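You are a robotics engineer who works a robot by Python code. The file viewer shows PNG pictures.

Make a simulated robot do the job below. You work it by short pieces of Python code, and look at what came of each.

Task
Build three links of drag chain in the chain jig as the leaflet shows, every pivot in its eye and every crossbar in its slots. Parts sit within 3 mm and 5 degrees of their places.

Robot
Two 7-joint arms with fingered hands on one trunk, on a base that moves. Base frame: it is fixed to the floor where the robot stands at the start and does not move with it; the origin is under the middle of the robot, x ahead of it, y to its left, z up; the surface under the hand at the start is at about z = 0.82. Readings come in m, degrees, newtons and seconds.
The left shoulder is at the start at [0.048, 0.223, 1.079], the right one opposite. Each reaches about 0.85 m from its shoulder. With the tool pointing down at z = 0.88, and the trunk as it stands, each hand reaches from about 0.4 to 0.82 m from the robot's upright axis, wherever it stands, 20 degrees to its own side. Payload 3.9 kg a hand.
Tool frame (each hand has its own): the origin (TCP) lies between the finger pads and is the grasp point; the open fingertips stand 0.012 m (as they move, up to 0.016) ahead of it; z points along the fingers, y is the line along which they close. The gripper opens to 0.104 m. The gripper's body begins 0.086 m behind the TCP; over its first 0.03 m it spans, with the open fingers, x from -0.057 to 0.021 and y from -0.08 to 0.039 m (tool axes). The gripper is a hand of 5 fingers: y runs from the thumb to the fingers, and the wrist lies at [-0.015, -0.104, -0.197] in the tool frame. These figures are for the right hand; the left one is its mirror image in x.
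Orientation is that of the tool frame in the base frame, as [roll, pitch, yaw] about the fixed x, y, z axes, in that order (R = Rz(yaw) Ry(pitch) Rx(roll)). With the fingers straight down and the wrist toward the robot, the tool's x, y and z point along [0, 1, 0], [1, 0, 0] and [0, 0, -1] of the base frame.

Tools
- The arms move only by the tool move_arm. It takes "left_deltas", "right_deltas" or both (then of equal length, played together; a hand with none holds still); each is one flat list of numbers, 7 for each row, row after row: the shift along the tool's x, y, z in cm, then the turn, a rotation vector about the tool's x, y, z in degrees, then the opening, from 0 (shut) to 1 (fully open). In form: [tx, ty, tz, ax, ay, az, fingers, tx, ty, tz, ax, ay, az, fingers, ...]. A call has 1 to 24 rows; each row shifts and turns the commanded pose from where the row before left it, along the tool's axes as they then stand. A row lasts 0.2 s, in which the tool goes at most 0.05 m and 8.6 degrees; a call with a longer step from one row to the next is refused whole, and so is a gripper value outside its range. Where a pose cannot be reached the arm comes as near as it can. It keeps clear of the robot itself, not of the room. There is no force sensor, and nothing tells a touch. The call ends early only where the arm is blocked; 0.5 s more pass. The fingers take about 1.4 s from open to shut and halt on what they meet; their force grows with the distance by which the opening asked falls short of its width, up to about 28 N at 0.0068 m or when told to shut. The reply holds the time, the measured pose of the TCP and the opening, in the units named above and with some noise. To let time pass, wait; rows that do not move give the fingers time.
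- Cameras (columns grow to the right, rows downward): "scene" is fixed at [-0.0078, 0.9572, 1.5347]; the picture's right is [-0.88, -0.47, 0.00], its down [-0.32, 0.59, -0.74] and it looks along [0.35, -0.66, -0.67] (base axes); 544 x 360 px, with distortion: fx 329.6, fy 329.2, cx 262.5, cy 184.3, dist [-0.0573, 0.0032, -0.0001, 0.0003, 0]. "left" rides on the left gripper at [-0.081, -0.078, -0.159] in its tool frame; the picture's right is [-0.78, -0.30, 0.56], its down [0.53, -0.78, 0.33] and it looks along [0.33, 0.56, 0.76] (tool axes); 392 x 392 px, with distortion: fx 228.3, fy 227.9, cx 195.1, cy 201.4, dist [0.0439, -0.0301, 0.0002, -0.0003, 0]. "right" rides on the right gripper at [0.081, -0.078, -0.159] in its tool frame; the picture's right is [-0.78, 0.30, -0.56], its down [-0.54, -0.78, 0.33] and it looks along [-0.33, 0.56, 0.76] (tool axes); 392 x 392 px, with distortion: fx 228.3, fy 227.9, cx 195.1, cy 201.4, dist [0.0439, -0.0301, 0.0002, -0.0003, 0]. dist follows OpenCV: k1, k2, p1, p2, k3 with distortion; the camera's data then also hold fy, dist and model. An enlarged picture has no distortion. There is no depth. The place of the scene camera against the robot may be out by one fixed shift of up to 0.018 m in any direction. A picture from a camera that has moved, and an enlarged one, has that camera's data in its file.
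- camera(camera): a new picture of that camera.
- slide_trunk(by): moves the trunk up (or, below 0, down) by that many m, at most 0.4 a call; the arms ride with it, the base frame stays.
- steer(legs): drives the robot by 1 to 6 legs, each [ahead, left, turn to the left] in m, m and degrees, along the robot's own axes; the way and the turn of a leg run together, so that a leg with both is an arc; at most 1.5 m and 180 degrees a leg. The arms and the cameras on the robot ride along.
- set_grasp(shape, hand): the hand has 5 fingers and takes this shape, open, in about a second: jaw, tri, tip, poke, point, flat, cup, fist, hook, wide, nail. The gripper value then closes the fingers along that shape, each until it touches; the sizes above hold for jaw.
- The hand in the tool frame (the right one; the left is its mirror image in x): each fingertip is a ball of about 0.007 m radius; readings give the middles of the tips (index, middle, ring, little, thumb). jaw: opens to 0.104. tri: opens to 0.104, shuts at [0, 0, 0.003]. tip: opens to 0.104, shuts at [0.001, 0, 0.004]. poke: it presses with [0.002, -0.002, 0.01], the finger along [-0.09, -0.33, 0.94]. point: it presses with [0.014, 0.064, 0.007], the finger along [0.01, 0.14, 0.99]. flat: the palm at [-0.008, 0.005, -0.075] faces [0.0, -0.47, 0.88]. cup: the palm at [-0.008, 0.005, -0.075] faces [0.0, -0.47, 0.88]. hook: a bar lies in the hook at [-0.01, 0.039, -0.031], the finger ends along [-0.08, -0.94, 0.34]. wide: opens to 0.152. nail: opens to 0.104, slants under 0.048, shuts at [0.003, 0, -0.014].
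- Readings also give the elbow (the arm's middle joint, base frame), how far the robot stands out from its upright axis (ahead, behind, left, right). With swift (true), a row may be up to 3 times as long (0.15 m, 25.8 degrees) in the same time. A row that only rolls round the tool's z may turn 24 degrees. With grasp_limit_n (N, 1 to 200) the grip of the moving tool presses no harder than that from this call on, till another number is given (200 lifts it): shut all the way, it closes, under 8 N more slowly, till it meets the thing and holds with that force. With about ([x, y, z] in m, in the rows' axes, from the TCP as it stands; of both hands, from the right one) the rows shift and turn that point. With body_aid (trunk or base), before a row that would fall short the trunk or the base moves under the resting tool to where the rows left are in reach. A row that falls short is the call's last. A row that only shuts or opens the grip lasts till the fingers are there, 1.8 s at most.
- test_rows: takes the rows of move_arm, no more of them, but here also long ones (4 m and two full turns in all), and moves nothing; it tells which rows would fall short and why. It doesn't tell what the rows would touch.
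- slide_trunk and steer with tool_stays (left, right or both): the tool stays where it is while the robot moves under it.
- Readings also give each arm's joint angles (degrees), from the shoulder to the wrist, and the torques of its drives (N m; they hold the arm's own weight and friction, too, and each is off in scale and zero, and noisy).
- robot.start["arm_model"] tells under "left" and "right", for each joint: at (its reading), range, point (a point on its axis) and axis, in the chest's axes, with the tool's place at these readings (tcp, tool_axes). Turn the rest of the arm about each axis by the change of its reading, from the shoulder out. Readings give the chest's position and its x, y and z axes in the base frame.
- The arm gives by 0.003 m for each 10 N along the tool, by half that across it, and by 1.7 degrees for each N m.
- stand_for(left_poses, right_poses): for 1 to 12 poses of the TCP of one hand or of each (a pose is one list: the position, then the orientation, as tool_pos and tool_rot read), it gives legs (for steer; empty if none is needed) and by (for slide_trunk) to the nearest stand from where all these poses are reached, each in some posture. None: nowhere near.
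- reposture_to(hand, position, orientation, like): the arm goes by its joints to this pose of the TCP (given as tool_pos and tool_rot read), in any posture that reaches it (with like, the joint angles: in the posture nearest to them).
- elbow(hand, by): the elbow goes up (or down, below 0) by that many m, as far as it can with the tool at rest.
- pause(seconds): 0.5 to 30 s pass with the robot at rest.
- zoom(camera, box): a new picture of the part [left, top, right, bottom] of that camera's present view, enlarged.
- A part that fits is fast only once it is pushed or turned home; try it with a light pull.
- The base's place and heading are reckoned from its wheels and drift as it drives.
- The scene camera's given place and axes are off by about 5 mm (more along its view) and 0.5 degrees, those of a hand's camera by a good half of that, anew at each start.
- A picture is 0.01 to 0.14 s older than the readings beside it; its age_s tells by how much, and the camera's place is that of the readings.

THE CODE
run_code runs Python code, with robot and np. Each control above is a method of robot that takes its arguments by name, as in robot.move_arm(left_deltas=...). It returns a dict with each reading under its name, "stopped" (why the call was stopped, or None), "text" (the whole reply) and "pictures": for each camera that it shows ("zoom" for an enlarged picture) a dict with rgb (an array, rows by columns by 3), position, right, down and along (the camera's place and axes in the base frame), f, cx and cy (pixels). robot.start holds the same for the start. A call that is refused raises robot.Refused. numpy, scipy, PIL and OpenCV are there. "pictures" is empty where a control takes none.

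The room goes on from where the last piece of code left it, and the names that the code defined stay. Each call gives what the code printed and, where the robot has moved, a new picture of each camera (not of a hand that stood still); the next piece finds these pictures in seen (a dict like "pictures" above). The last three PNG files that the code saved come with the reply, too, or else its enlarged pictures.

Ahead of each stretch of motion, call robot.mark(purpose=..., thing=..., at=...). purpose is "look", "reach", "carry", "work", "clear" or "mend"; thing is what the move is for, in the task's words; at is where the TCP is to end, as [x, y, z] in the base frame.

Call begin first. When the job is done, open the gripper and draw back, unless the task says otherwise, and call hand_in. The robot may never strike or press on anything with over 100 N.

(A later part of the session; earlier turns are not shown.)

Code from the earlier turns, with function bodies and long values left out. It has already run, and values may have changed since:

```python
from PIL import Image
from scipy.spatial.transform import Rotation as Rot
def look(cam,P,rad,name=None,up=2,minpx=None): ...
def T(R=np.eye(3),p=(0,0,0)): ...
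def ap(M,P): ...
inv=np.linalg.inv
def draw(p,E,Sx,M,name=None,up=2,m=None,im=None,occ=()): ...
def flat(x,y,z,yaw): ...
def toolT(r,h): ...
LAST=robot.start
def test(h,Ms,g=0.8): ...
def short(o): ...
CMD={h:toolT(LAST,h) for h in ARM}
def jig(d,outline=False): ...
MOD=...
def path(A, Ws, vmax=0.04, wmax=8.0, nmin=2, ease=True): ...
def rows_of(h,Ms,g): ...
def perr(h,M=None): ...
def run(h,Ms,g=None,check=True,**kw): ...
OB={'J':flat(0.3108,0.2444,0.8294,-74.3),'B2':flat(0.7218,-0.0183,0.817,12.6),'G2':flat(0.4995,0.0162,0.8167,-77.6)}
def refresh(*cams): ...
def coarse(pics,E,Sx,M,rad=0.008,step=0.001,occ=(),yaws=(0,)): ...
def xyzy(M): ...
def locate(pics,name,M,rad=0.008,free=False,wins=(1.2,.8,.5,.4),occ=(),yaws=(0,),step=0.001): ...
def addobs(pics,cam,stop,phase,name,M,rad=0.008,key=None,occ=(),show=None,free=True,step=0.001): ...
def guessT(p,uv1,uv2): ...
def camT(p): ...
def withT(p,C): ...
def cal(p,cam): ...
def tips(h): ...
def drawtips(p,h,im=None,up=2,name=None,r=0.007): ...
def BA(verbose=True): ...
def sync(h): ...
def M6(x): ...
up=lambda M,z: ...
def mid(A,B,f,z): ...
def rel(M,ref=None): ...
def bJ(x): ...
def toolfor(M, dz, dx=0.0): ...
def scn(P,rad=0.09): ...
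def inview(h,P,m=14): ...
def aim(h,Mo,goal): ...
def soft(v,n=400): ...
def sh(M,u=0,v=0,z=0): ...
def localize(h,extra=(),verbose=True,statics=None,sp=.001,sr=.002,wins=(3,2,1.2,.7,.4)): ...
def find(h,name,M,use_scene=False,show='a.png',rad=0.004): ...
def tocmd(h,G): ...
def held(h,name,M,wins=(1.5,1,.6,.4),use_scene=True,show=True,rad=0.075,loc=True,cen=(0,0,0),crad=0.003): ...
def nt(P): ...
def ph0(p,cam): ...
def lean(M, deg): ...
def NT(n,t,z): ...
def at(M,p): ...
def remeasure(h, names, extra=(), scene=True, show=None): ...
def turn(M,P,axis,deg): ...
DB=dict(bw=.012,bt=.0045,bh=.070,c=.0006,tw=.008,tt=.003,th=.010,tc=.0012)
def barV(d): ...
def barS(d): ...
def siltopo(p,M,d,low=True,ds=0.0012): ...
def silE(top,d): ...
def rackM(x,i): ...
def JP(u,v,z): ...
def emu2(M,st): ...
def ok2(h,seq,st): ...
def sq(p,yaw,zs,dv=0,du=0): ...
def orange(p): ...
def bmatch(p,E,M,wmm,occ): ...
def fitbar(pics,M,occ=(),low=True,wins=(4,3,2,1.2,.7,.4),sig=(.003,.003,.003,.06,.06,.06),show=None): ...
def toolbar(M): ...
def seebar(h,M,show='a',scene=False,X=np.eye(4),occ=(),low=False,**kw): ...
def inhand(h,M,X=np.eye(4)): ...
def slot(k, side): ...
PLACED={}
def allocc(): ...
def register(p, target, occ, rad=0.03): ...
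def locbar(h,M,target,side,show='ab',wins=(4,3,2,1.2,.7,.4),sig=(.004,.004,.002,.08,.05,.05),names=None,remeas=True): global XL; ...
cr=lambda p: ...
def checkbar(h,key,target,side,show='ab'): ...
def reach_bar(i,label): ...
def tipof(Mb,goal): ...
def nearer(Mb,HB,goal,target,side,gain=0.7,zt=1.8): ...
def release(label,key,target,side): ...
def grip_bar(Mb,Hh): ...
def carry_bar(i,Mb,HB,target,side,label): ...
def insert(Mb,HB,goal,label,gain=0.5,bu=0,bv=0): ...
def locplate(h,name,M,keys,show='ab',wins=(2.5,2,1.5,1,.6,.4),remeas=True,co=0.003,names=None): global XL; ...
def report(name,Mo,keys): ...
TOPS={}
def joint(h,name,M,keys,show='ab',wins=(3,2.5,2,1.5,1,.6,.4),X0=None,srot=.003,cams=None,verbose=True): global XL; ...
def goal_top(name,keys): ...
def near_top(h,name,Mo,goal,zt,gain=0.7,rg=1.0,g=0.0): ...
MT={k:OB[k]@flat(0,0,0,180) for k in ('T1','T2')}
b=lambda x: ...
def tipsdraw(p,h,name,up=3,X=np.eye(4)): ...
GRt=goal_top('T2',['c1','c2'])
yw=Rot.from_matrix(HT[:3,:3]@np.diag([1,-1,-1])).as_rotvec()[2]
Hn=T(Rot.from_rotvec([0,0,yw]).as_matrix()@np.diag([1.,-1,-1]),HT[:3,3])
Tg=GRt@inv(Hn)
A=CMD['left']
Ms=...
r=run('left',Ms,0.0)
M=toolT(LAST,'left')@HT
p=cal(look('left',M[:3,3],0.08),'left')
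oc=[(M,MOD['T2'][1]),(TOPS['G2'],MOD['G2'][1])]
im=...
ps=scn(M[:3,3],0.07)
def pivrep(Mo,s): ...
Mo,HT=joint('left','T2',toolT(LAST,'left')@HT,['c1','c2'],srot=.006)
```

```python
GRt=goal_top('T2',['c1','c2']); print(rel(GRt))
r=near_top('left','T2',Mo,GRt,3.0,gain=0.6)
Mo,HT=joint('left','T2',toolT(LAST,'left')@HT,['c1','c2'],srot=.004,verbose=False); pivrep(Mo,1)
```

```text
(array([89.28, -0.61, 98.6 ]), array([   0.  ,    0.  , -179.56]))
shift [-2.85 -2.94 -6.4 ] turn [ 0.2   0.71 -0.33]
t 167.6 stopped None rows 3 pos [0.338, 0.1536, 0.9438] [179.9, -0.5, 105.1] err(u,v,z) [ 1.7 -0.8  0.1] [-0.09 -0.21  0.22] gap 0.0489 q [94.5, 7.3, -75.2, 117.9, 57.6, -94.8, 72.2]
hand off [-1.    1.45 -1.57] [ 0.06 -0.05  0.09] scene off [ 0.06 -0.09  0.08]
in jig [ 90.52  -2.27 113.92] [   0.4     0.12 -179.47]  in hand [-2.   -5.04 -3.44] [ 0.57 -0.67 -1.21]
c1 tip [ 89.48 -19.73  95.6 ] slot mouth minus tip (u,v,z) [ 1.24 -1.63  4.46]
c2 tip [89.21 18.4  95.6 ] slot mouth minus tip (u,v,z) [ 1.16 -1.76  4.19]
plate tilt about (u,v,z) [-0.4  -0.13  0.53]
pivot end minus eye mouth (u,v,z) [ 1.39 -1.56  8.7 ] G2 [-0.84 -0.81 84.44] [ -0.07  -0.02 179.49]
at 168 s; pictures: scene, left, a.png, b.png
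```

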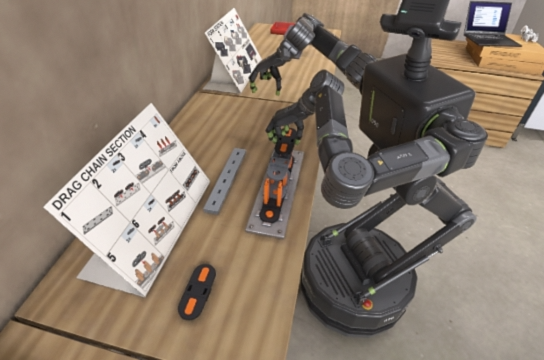

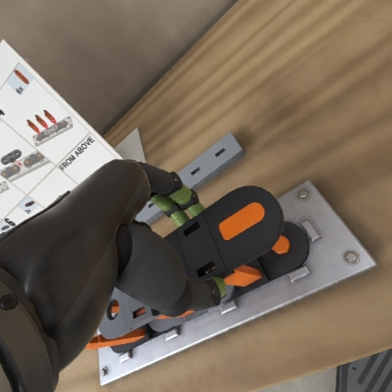

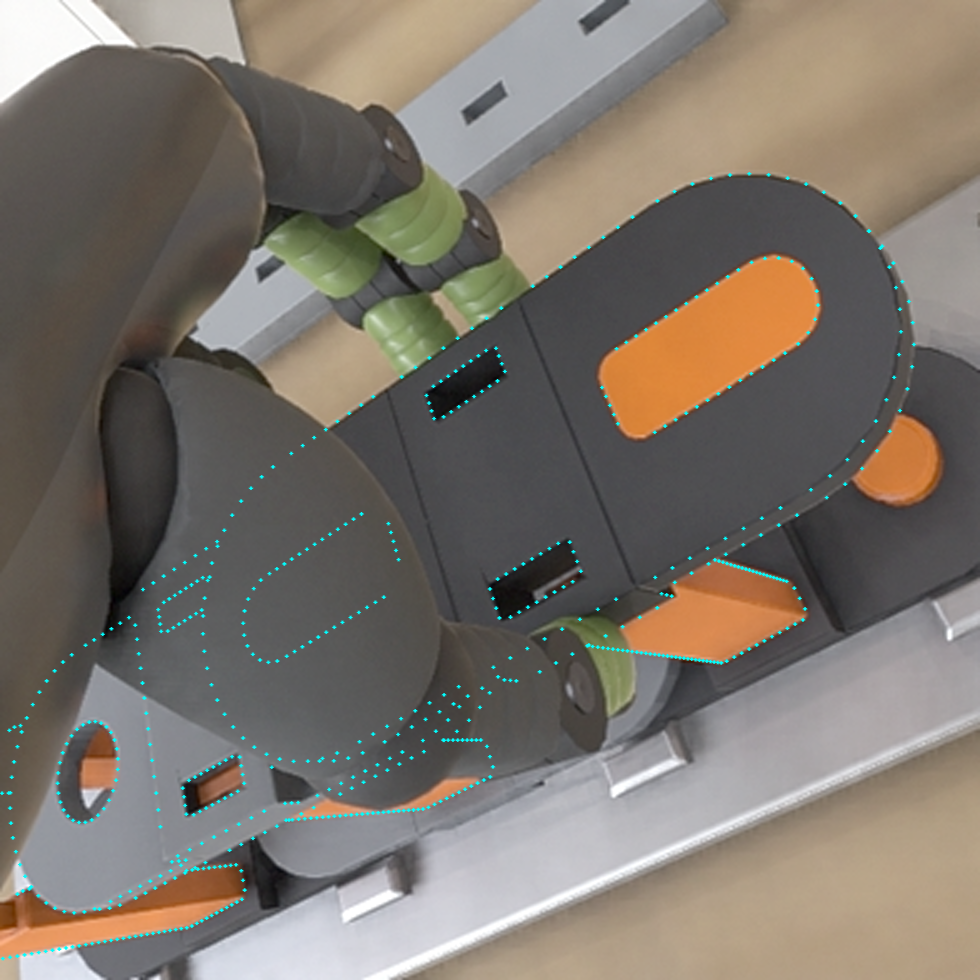

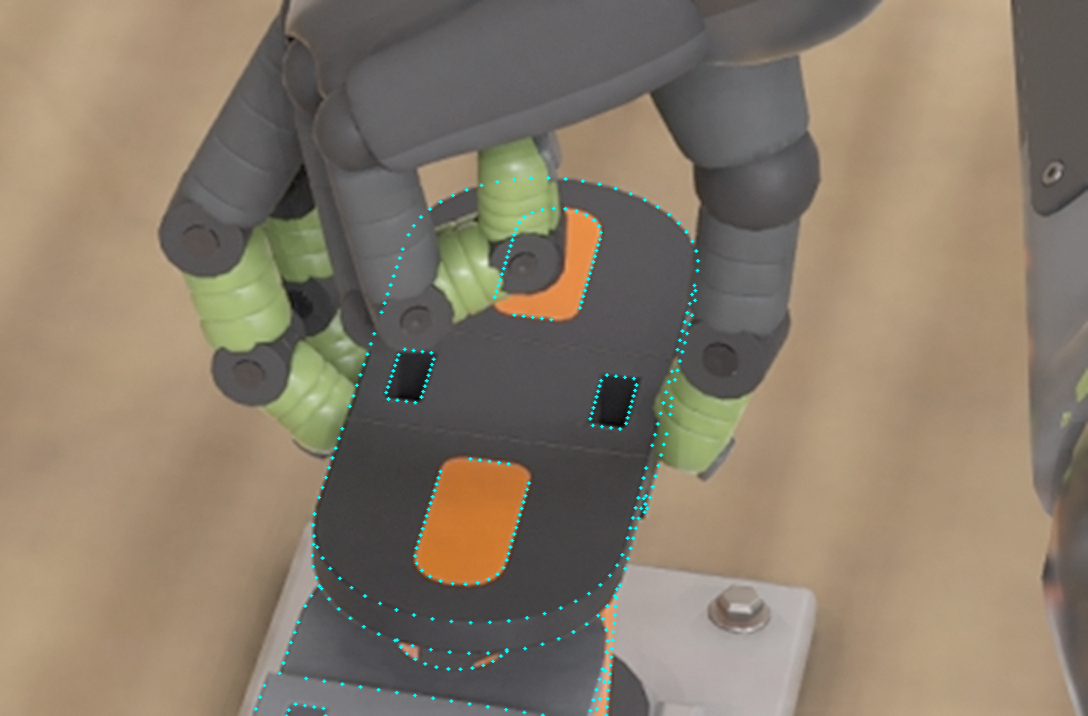

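```python
A=CMD['left']
r=run('left',[sh(A,-0.6,0.5,-1.2),sh(A,-0.9,0.75,-2.4)],0.0)
Mo,HT=joint('left','T2',toolT(LAST,'left')@HT,['c1','c2'],srot=.004,verbose=False,wins=(3,2,1.5,1,.6,.4)); pivrep(Mo,1)
```

```text
t 168.3 stopped None rows 2 pos [0.3389, 0.1547, 0.9411] [180.0, -0.5, 105.0] err(u,v,z) [ 1.8 -0.4 -0.2] [-0.19 -0.21  0.12] gap 0.0492 q [94.1, 7.8, -75.5, 118.1, 57.3, -94.5, 71.9]
hand off [-1.36  2.56 -2.36] [-0.06  0.05  0.16] scene off [ 0.02 -0.1   0.14]
in jig [ 87.79  -2.02 110.69] [  0.07   0.17 179.2 ]  in hand [-0.48 -7.1  -3.65] [ 0.01 -0.63  0.09]
c1 tip [ 89.55 -19.66  95.6 ] slot mouth minus tip (u,v,z) [-1.99 -1.38  1.11]
c2 tip [89.21 18.4  95.6 ] slot mouth minus tip (u,v,z) [-1.11 -1.44  1.06]
plate tilt about (u,v,z) [-0.07 -0.17 -0.8 ]
pivot end minus eye mouth (u,v,z) [-1.32 -0.19  5.43] G2 [-0.84 -0.81 84.44] [ -0.07  -0.02 179.49]
at 168 s; pictures: scene, left, a.png, b.png
```

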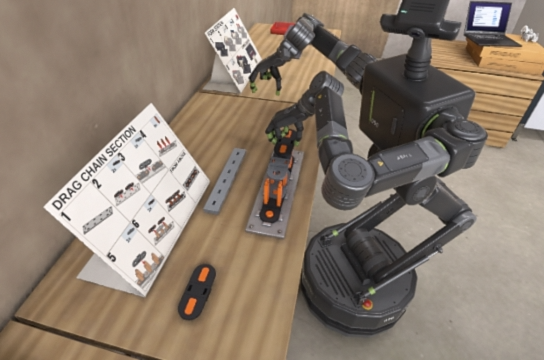

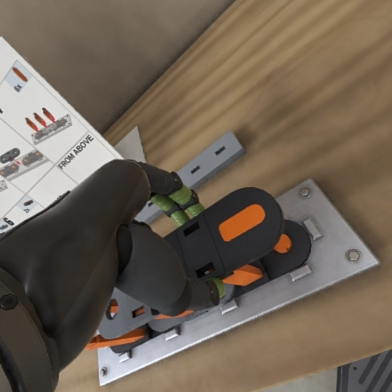

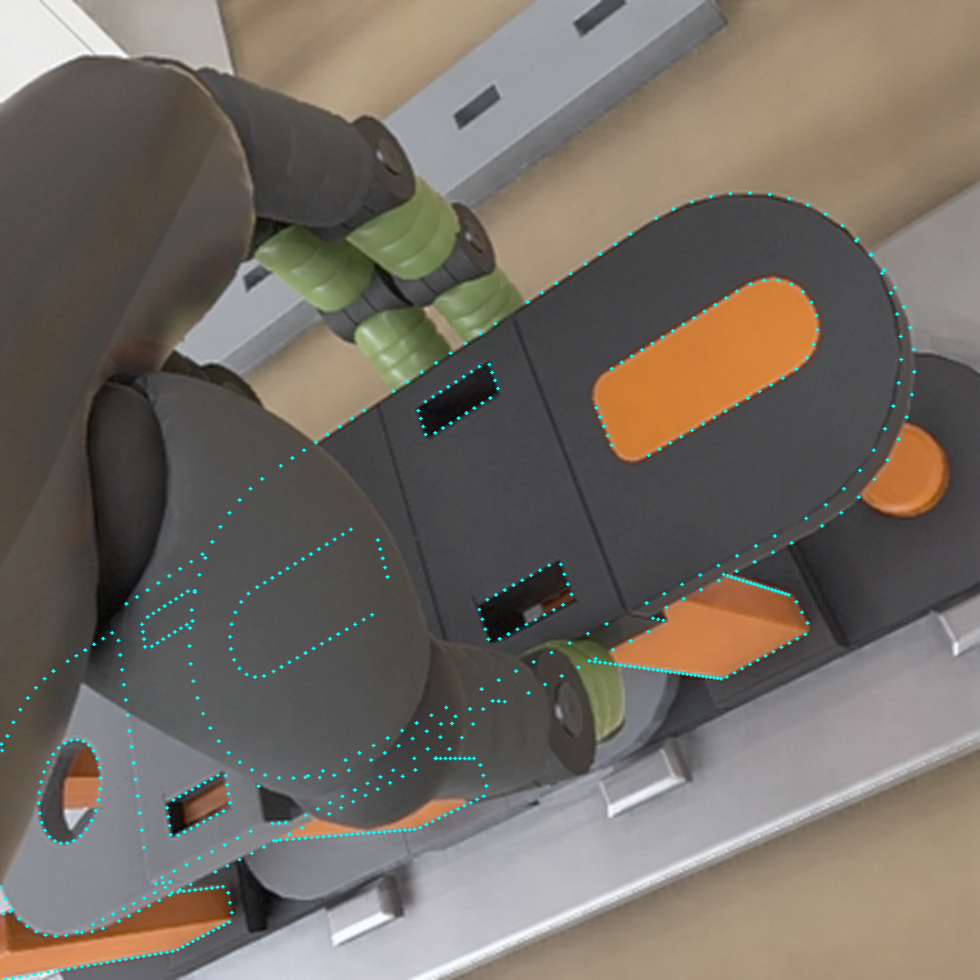

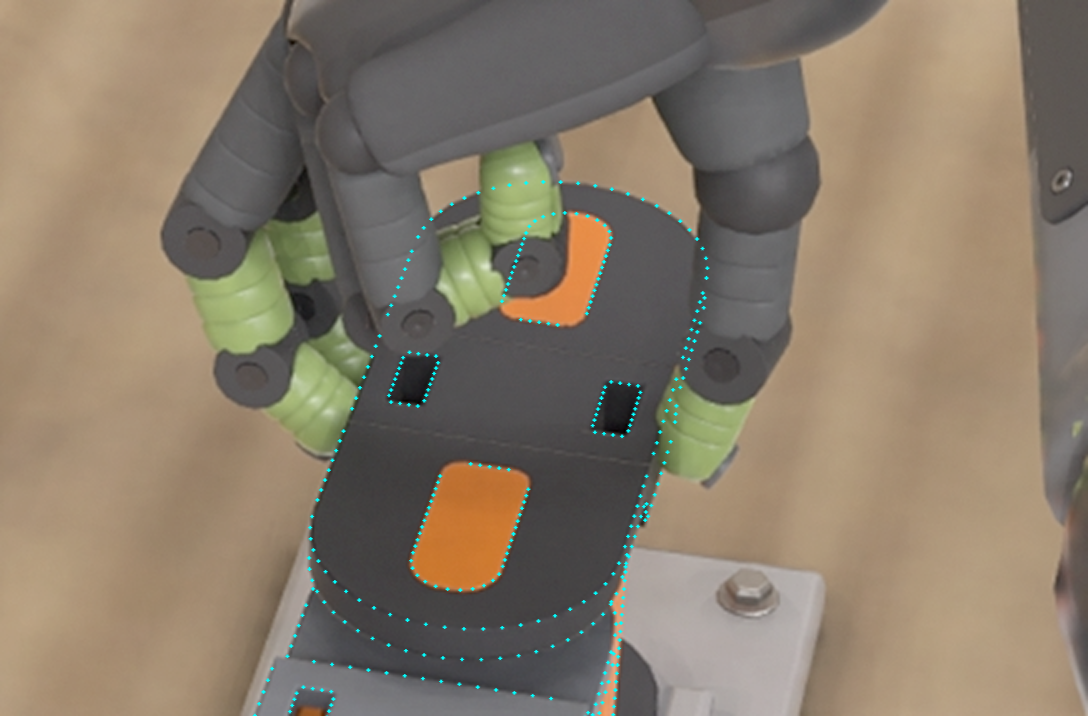

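```python
print(LAST['left_fingertips'])
A=CMD['left']; P=Mo[:3,3]
f=lambda k: sh(T(p=P)@flat(0,0,0,1.0*k)@T(p=-P)@A,0.9*k,1.0*k,0.1)
r=run('left',[f(0.6),f(1)],0.0); print(r['left_fingertips'])
Mo,HT=joint('left','T2',toolT(LAST,'left')@HT,['c1','c2'],srot=.004,verbose=False,wins=(3,2,1.5,1,.6,.4)); pivrep(Mo,1)
```

```text
[[-0.0089, 0.03, 0.0046], [0.0088, 0.0297, 0.0042], [0.0247, -0.0042, -0.0663], [0.0368, -0.006, -0.0705], [0.0003, -0.036, 0.0038]]
t 169.0 stopped None rows 2 pos [0.3396, 0.1559, 0.9401] [180.0, -0.8, 105.9] err(u,v,z) [ 0.  -0.3 -1.3] [-0.19  0.09  0.02] gap 0.0489 q [94.2, 7.4, -75.8, 117.7, 56.9, -95.0, 72.6]
[[-0.0089, 0.03, 0.0046], [0.0088, 0.0297, 0.0042], [0.0247, -0.0042, -0.0663], [0.0368, -0.006, -0.0705], [0.0003, -0.036, 0.0038]]
hand off [-0.23  2.18 -2.07] [-0.06 -0.01  0.06] scene off [ 0.07 -0.1   0.07]
in jig [ 87.53  -0.25 109.96] [   0.19   -0.26 -179.85]  in hand [ 0.06 -5.96 -3.65] [ 0.19 -0.48 -0.06]
c1 tip [ 89.5  -19.68  95.6 ] slot mouth minus tip (u,v,z) [-1.99  0.39  0.42]
c2 tip [89.21 18.4  95.6 ] slot mouth minus tip (u,v,z) [-1.79  0.3   0.3 ]
plate tilt about (u,v,z) [-0.19  0.26  0.15]
pivot end minus eye mouth (u,v,z) [-1.69  0.81  5.04] G2 [-0.84 -0.81 84.44] [ -0.07  -0.02 179.49]
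at 169 s; pictures: scene, a.png, b.png
```

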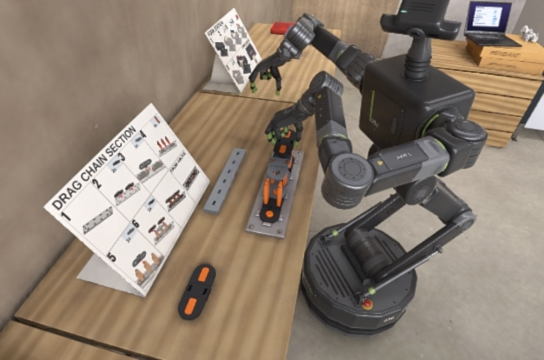

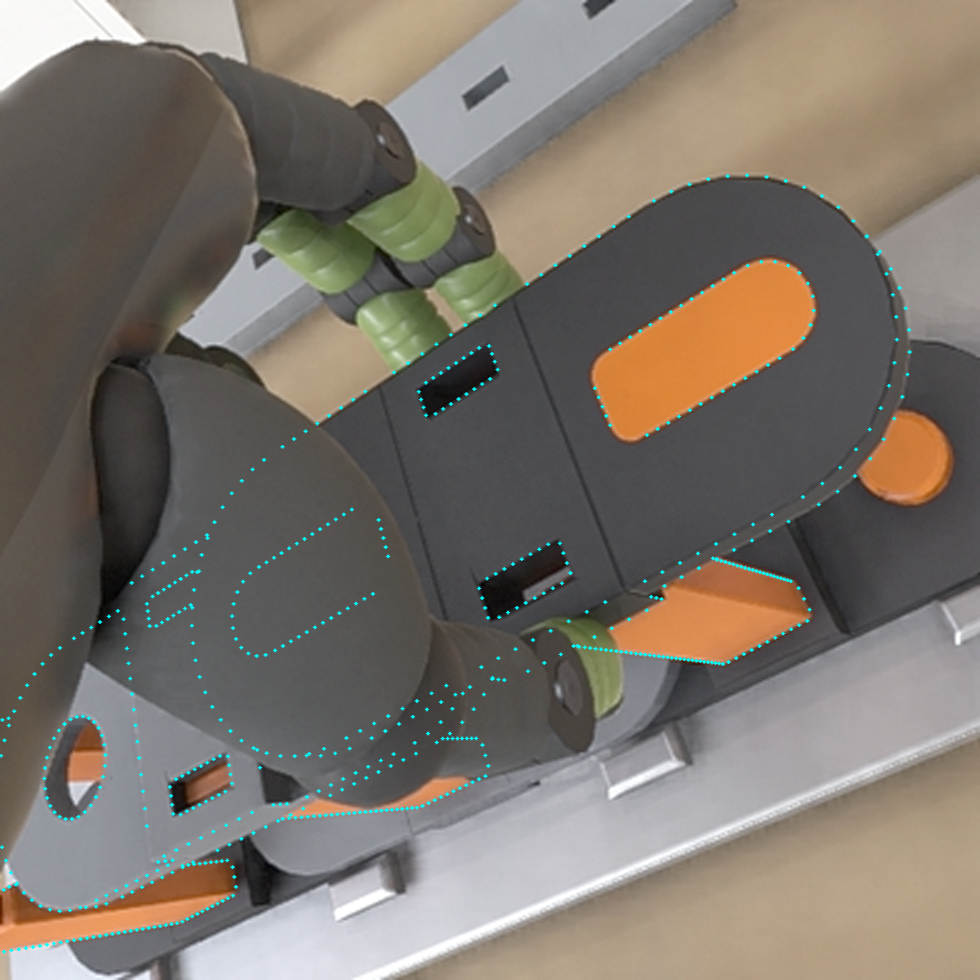

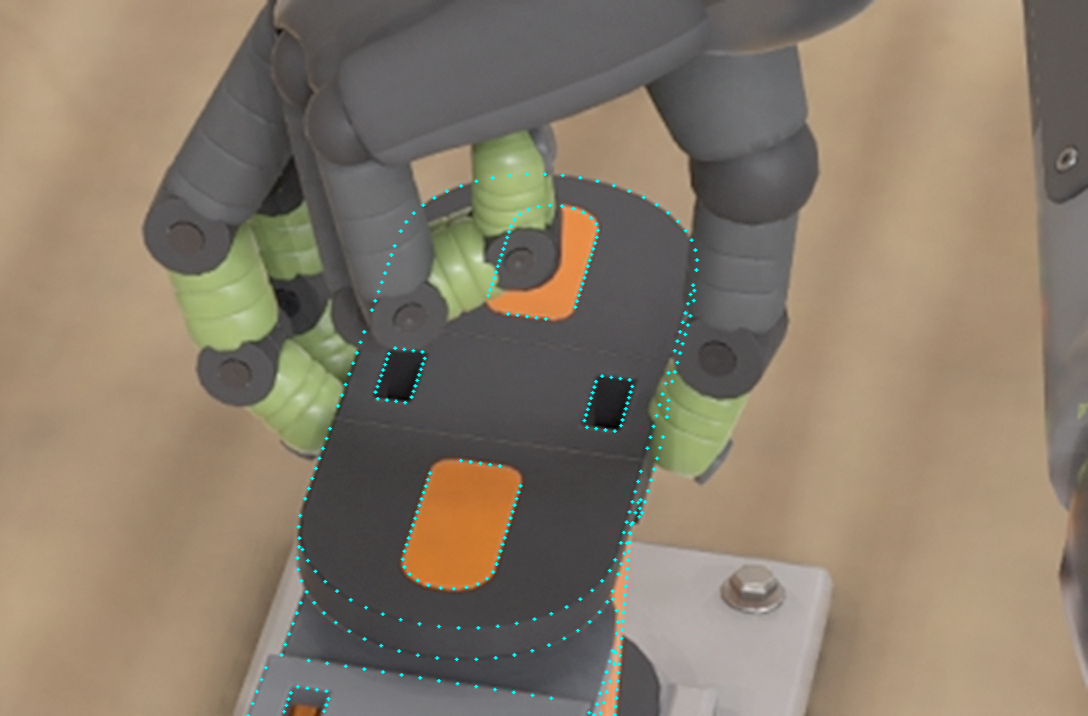

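```python
A=CMD['left']
r=run('left',[sh(A,0.9,-0.05,0.3),sh(A,1.5,-0.1,0.3)],0.0); print(r['left_fingertips'])
Mo,HT=joint('left','T2',toolT(LAST,'left')@HT,['c1','c2'],srot=.004,verbose=False,wins=(3,2,1.5,1,.6,.4)); pivrep(Mo,1)
```

```text
t 169.6 stopped None rows 2 pos [0.3393, 0.1557, 0.9415] [180.0, -0.8, 105.9] err(u,v,z) [-1.4 -0.6 -0.2] [-0.19  0.09  0.02] gap 0.0489 q [94.3, 7.1, -75.7, 117.5, 56.9, -95.1, 72.6]
[[-0.0089, 0.03, 0.0046], [0.0088, 0.0297, 0.0042], [0.0247, -0.0042, -0.0663], [0.0368, -0.006, -0.0705], [0.0003, -0.036, 0.0038]]
hand off [ 0.48  1.93 -1.68] [-0.   -0.   -0.01] scene off [ 0.08 -0.11  0.07]
in jig [ 89.25  -0.05 110.47] [   0.16   -0.09 -179.84]  in hand [-0.86 -5.16 -2.37] [ 0.17 -0.71 -0.14]
c1 tip [ 89.45 -19.66  95.6 ] slot mouth minus tip (u,v,z) [-0.17  0.58  0.92]
c2 tip [89.21 18.4  95.6 ] slot mouth minus tip (u,v,z) [-0.03  0.51  0.81]
plate tilt about (u,v,z) [-0.16  0.09  0.16]
pivot end minus eye mouth (u,v,z) [0.07 1.01 5.42] G2 [-0.84 -0.81 84.44] [ -0.07  -0.02 179.49]
at 170 s; pictures: scene, a.png, b.png
```

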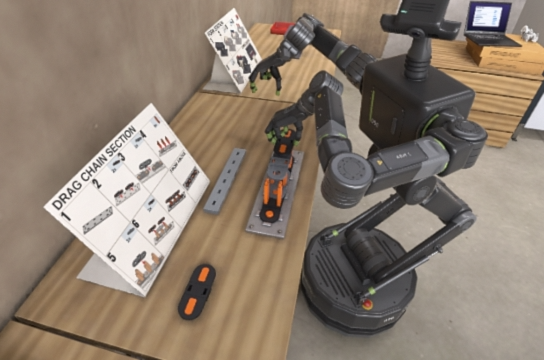

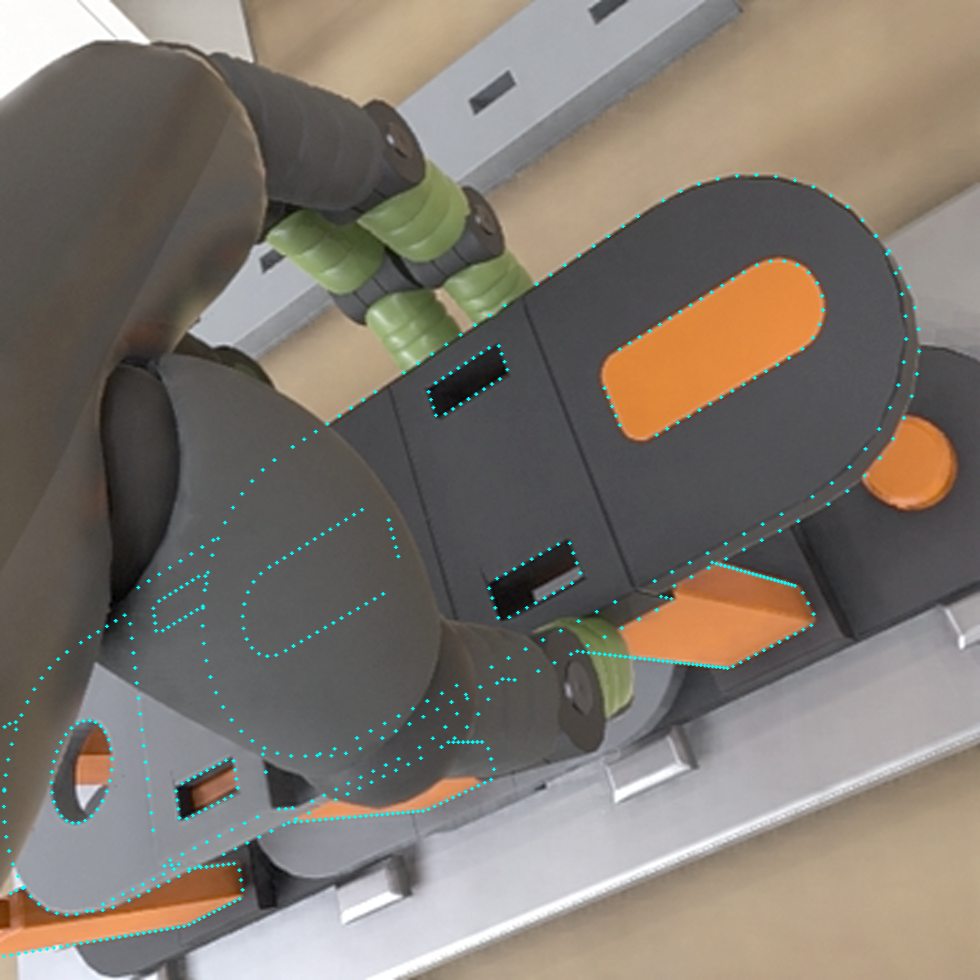

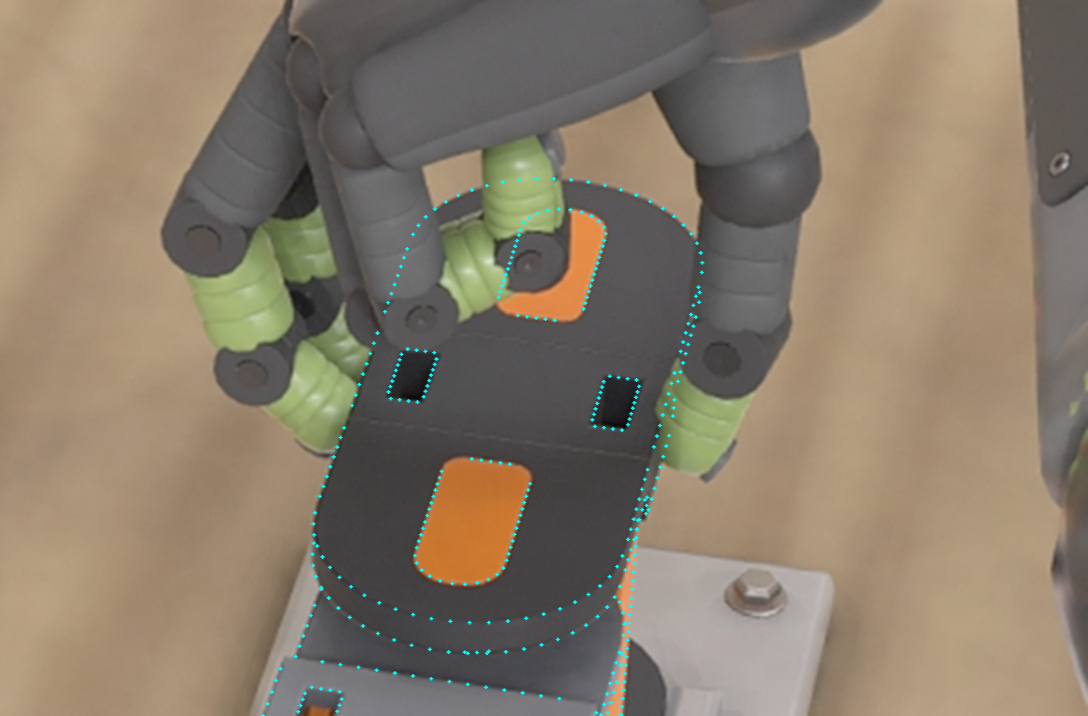

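```python
robot.mark(purpose='work',thing='first top black plate',at=[float(v) for v in sh(toolT(LAST,'left'),0,0,-12)[:3,3]])
e0=perr('left')[0]; tq0=LAST['left_joint torques']; A0=CMD['left']
r=run('left',[sh(A0,-0.1,-0.1,-1.8),sh(A0,-0.2,-0.2,-3.8)],0.0); print(perr('left')[0]-e0,tq0,r['left_joint torques'],r['left_fingertips'])
Mo,HT=joint('left','T2',toolT(LAST,'left')@HT,['c1','c2'],srot=.004,verbose=False,wins=(3,2,1.5,1,.6,.4)); pivrep(Mo,1)
```

```text
t 170.3 stopped None rows 2 pos [0.3417, 0.1551, 0.9392] [180.0, -0.8, 105.8] err(u,v,z) [0.1 1.8 1.3] [-0.19  0.09 -0.08] gap 0.0492 q [94.0, 7.2, -76.0, 117.6, 56.5, -94.8, 72.6]
[1.5 2.4 1.5] [14.16, -0.58, 6.77, 0.05, -0.87, 0.2, 0.01] [13.41, -0.14, 6.71, 0.07, -0.9, 0.27, -0.01] [[-0.0089, 0.03, 0.0046], [0.0085, 0.0291, 0.0041], [0.0247, -0.0042, -0.0663], [0.0368, -0.006, -0.0705], [-0.0006, -0.0359, 0.0029]]
hand off [ 0.27  2.08 -1.98] [ 0.05 -0.07  0.12] scene off [ 0.06 -0.1   0.1 ]
in jig [ 89.05   0.06 107.88] [  -0.09   -0.17 -178.9 ]  in hand [ 0.37 -7.34 -2.38] [ 0.   -0.65 -1.06]
c1 tip [ 89.54 -19.27  95.6 ] slot mouth minus tip (u,v,z) [-0.17  0.35 -1.75]
c2 tip [89.21 18.4  95.6 ] slot mouth minus tip (u,v,z) [-0.57  0.68 -1.69]
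plate tilt about (u,v,z) [0.09 0.17 1.1 ]
pivot end minus eye mouth (u,v,z) [-0.14  0.44  2.9 ] G2 [-0.84 -0.81 84.44] [ -0.07  -0.02 179.49]
at 170 s; pictures: scene, a.png, b.png
```

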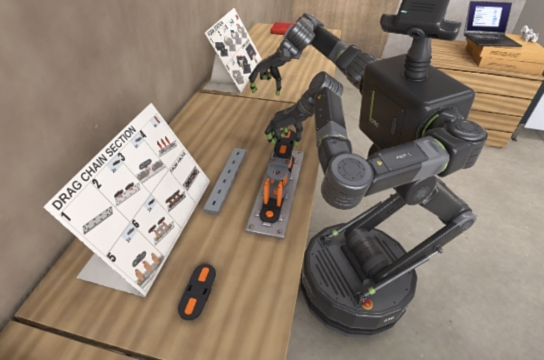

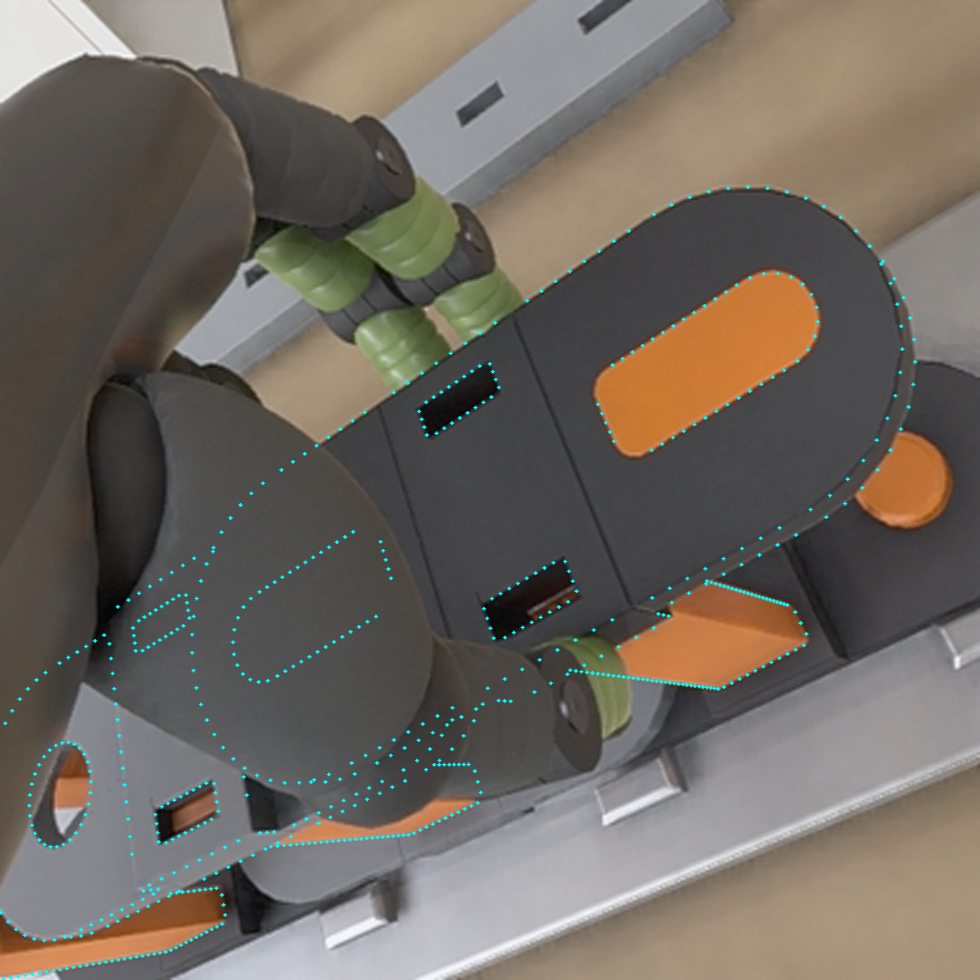

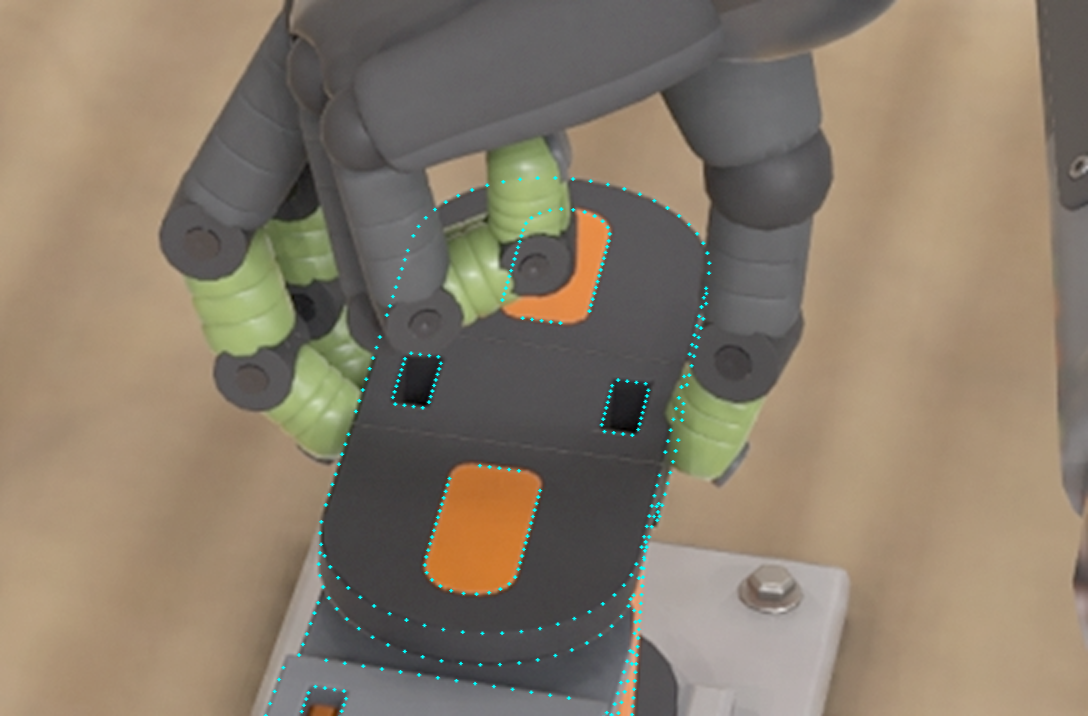

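```python
r=run('left',[sh(A0,-0.15,-0.4,-6),sh(A0,-0.1,-0.55,-8.6)],0.0); print(perr('left')[0]-e0,tq0,r['left_joint torques'],r['left_fingertips'])
Mo,HT=joint('left','T2',toolT(LAST,'left')@HT,['c1','c2'],srot=.004,verbose=False,wins=(3,2,1.5,1,.6,.4)); pivrep(Mo,1)
```

```text
t 171.0 stopped None rows 2 pos [0.3403, 0.1546, 0.9324] [180.0, -0.8, 105.8] err(u,v,z) [ 0.1  0.6 -0.7] [-0.19  0.09 -0.08] gap 0.0492 q [93.5, 7.1, -76.6, 117.8, 55.8, -94.7, 73.0]
[ 1.5  1.2 -0.5] [14.16, -0.58, 6.77, 0.05, -0.87, 0.2, 0.01] [13.56, -1.13, 6.63, 0.43, -0.89, 0.27, 0.06] [[-0.0089, 0.03, 0.0046], [0.0085, 0.0291, 0.0041], [0.0247, -0.0042, -0.0663], [0.0368, -0.006, -0.0705], [-0.0006, -0.0359, 0.0029]]
hand off [-0.15  2.82 -2.17] [-0.02 -0.03 -0.04] scene off [-0.05 -0.12  0.26]
in jig [ 90.14  -0.51 102.64] [  -0.04   -0.86 -179.03]  in hand [-1.04 -7.17 -4.14] [-0.    0.08 -1.08]
c1 tip [ 89.96 -19.71  95.6 ] slot mouth minus tip (u,v,z) [ 0.29  0.21 -6.97]
c2 tip [89.21 18.4  95.6 ] slot mouth minus tip (u,v,z) [ 0.4   0.09 -6.94]
plate tilt about (u,v,z) [0.03 0.86 0.97]
pivot end minus eye mouth (u,v,z) [ 0.79 -0.05 -1.81] G2 [-0.84 -0.81 84.44] [ -0.07  -0.02 179.49]
at 171 s; pictures: scene, left, a.png, b.png
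```

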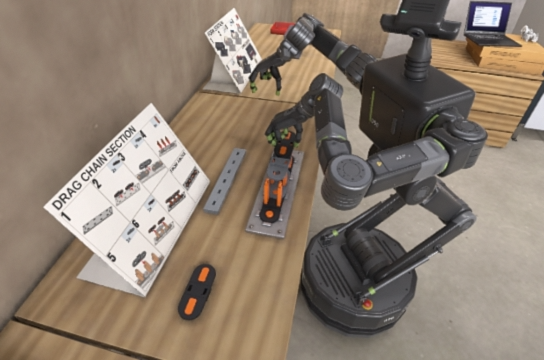

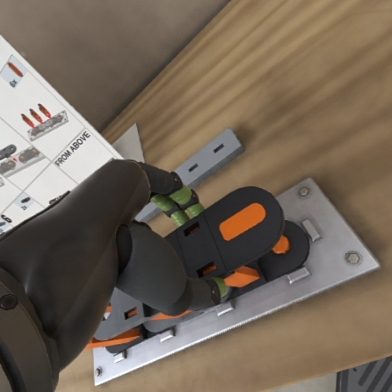

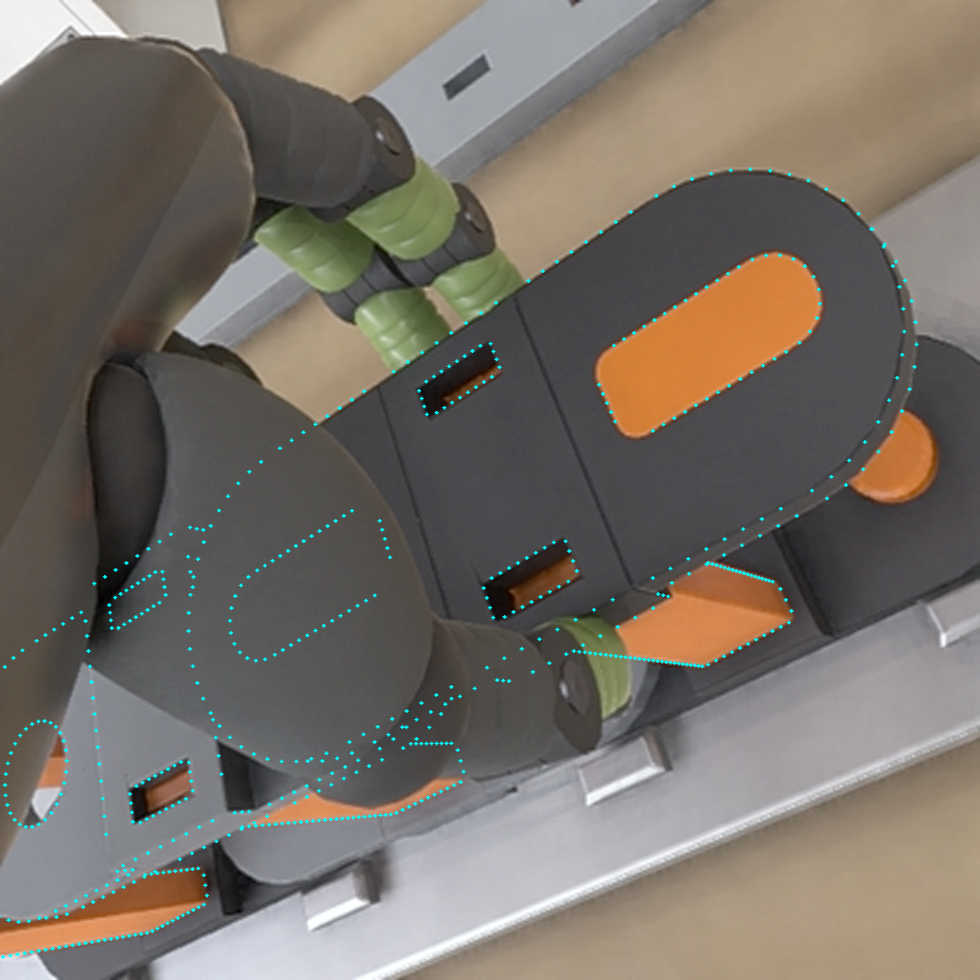

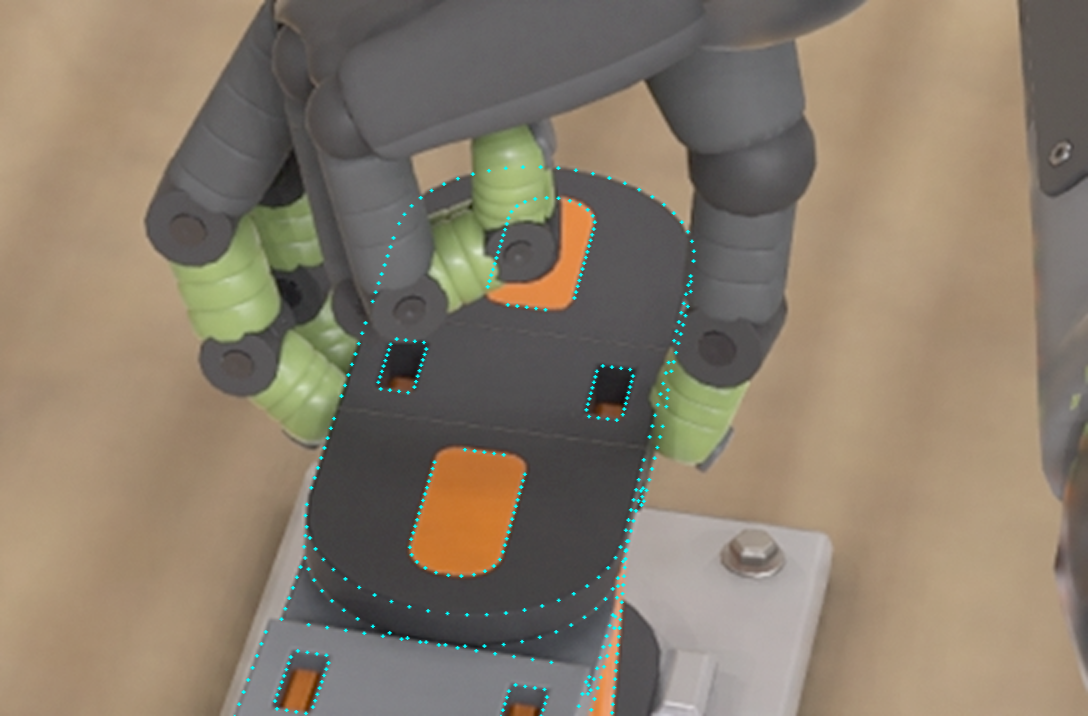

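```python
r=run('left',[sh(A0,-0.4,-0.55,-11),sh(A0,-0.5,-0.55,-13.0),sh(A0,-0.5,-0.55,-14.0)],0.0); print(perr('left')[0]-e0,tq0,r['left_joint torques'],r['left_fingertips'])
Mo,HT=joint('left','T2',toolT(LAST,'left')@HT,['c1','c2'],srot=.004,verbose=False,wins=(3,2,1.5,1,.6,.4)); pivrep(Mo,1)
```

```text
t 171.7 stopped None rows 3 pos [0.34, 0.1549, 0.9279] [179.9, -0.7, 105.8] err(u,v,z) [0.1 0.4 0.2] [-0.09 -0.01 -0.08] gap 0.0492 q [93.0, 7.3, -77.1, 118.1, 55.2, -94.4, 73.1]
[1.5 1.  0.4] [14.16, -0.58, 6.77, 0.05, -0.87, 0.2, 0.01] [12.68, -0.18, 5.82, -0.1, -0.76, 0.22, -0.08] [[-0.0079, 0.0309, 0.0038], [0.0085, 0.0291, 0.0041], [0.0247, -0.0042, -0.0663], [0.0368, -0.006, -0.0705], [0.0, -0.0365, 0.0033]]
hand off [-0.7   2.23 -1.29] [ 0.04 -0.03  0.1 ] scene off [-0.2  -0.23  0.48]
in jig [89.54 -0.92 98.5 ] [  -0.07   -0.15 -179.14]  in hand [-1.36 -6.78 -3.63] [ 0.08 -0.58 -0.84]
c1 tip [ 89.82 -20.09  95.6 ] slot mouth minus tip (u,v,z) [ -0.03   0.18 -11.12]
c2 tip [89.21 18.4  95.6 ] slot mouth minus tip (u,v,z) [  0.01  -0.31 -11.08]
plate tilt about (u,v,z) [0.06 0.15 0.86]
pivot end minus eye mouth (u,v,z) [ 0.35 -0.36 -6.51] G2 [-0.84 -0.81 84.44] [ -0.07  -0.02 179.49]
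at 172 s; pictures: scene, left, a.png, b.png
```

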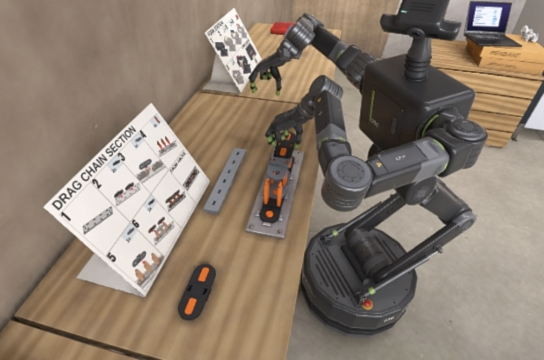

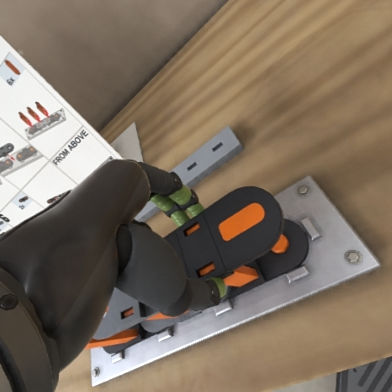

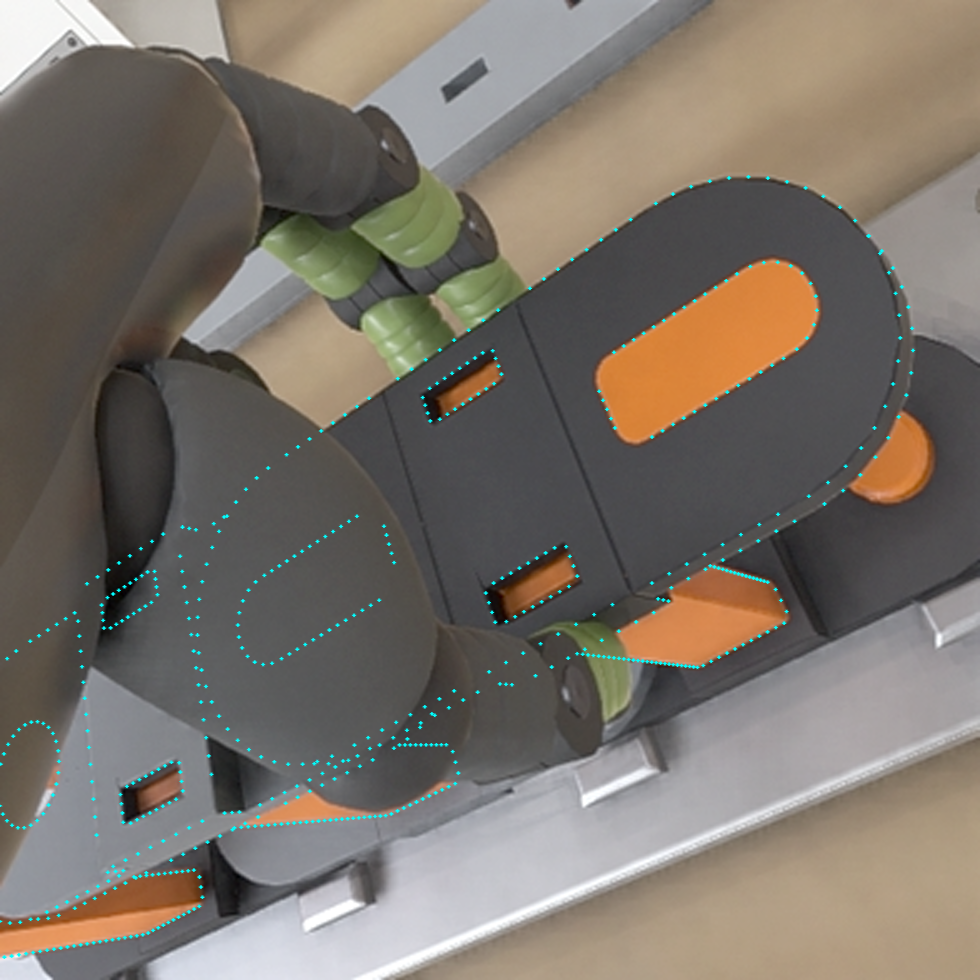

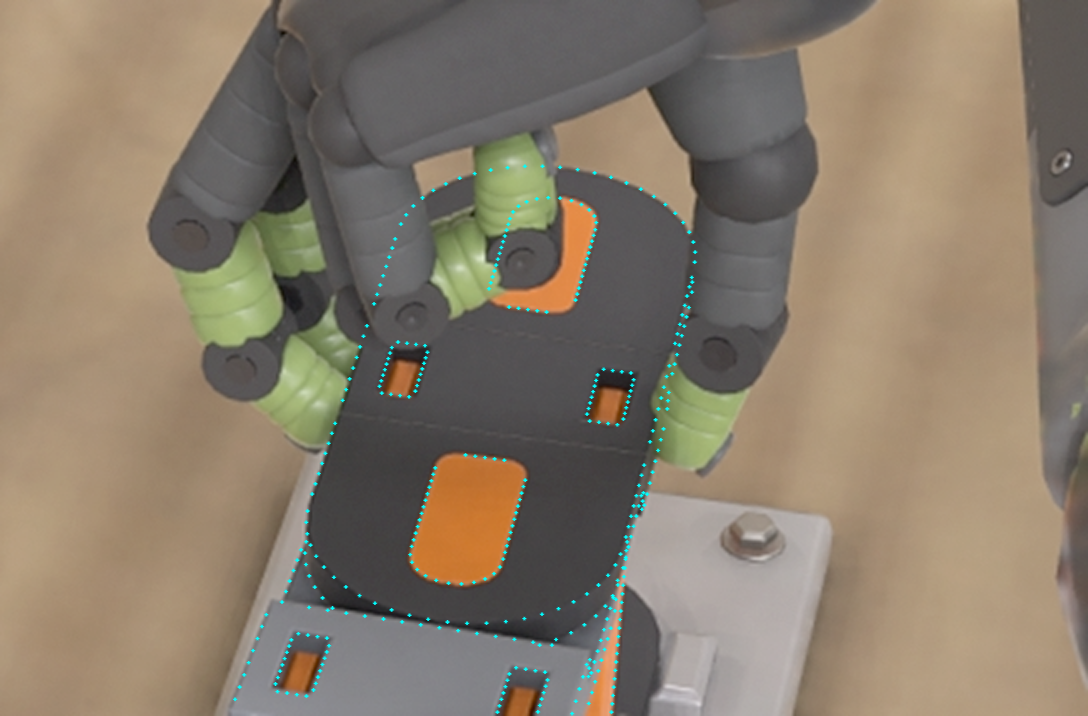

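```python
TOPS['T2']=Mo
A=CMD['left']; G=toolfor(MT['T1'],-0.0015)
M1=[A,sh(A,0,0,7),sh(A,0,0,19),sh(A,-2,0,33)]
Mr=path(M1[-1],[mid(A,G,0.12,0.975),mid(A,G,0.45,0.975),mid(A,G,0.78,0.94),mid(A,G,0.96,0.89),up(G,0.036)],vmax=0.043)+[up(G,0.03)]
print(len(Mr),short(test('left',M1+Mr,0.72)))
for M in Mr: print(rel(M)[0])
robot.mark(purpose='clear',thing='first top black plate',at=[float(v) for v in M1[-1][:3,3]])
r=run('left',M1,0.7)
robot.mark(purpose='reach',thing='second top black plate',at=[float(v) for v in G[:3,3]])
r=run('left',Mr,0.74); print(r['left_fingertips'])
M2=find('left','T1',MT['T1'],rad=0.007)
print(np.round(inv(toolT(LAST,'left'))@M2,4))
```

```text
15 every row is in reach
[ 68.77   7.4  135.08]
[ 31.87  15.91 143.25]
[ -9.83  25.35 143.29]
[-51.57  34.66 143.29]
[-93.31  43.93 143.29]
[-135.05   53.23  143.28]
[-176.62   62.51  139.86]
[-217.56   71.66  131.67]
[-257.82   80.66  120.43]
[-297.62   89.56  107.58]
[-335.88   98.1    90.61]
[-371.38  106.04   68.19]
[-394.18  111.13   48.62]
[-403.92  113.31   37.07]
[-403.92  113.31   31.07]
t 173.9 stopped None rows 4 pos [0.3389, 0.1554, 0.9608] [-180.0, -0.8, 105.8] err(u,v,z) [ 1.3 -0.5  0.1] [-0.19  0.09 -0.08] gap 0.0731 q [95.9, 6.7, -73.2, 116.8, 59.3, -96.6, 71.7]
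t 177.3 stopped None rows 15 pos [0.3097, 0.6594, 0.8643] [180.0, -0.2, 105.7] err(u,v,z) [-0.8 -0.8  1.5] [ 0.    0.2  -0.14] gap 0.0769 q [86.5, 28.2, -61.8, 42.2, 80.4, -63.1, -24.0]
[[-0.0094, 0.0457, 0.0032], [0.0098, 0.0453, 0.0041], [0.025, -0.0067, -0.0555], [0.0368, -0.0082, -0.0617], [0.0005, -0.046, 0.0032]]
fit: [(222, 281, np.float64(0.079))]
T1 [  0.3108   0.6587   0.8362 105.8605   0.0014  -0.0036]
vs expected (array([-0.19, -0.04,  1.92]), array([ 0.08, -0.21,  0.03]))
[[ 1.     -0.0028 -0.0001 -0.0011]
 [-0.0028 -1.      0.0014  0.0009]
 [-0.0001 -0.0014 -1.      0.0281]
 [ 0.      0.      0.      1.    ]]
at 177 s; pictures: scene, left, a.png
```

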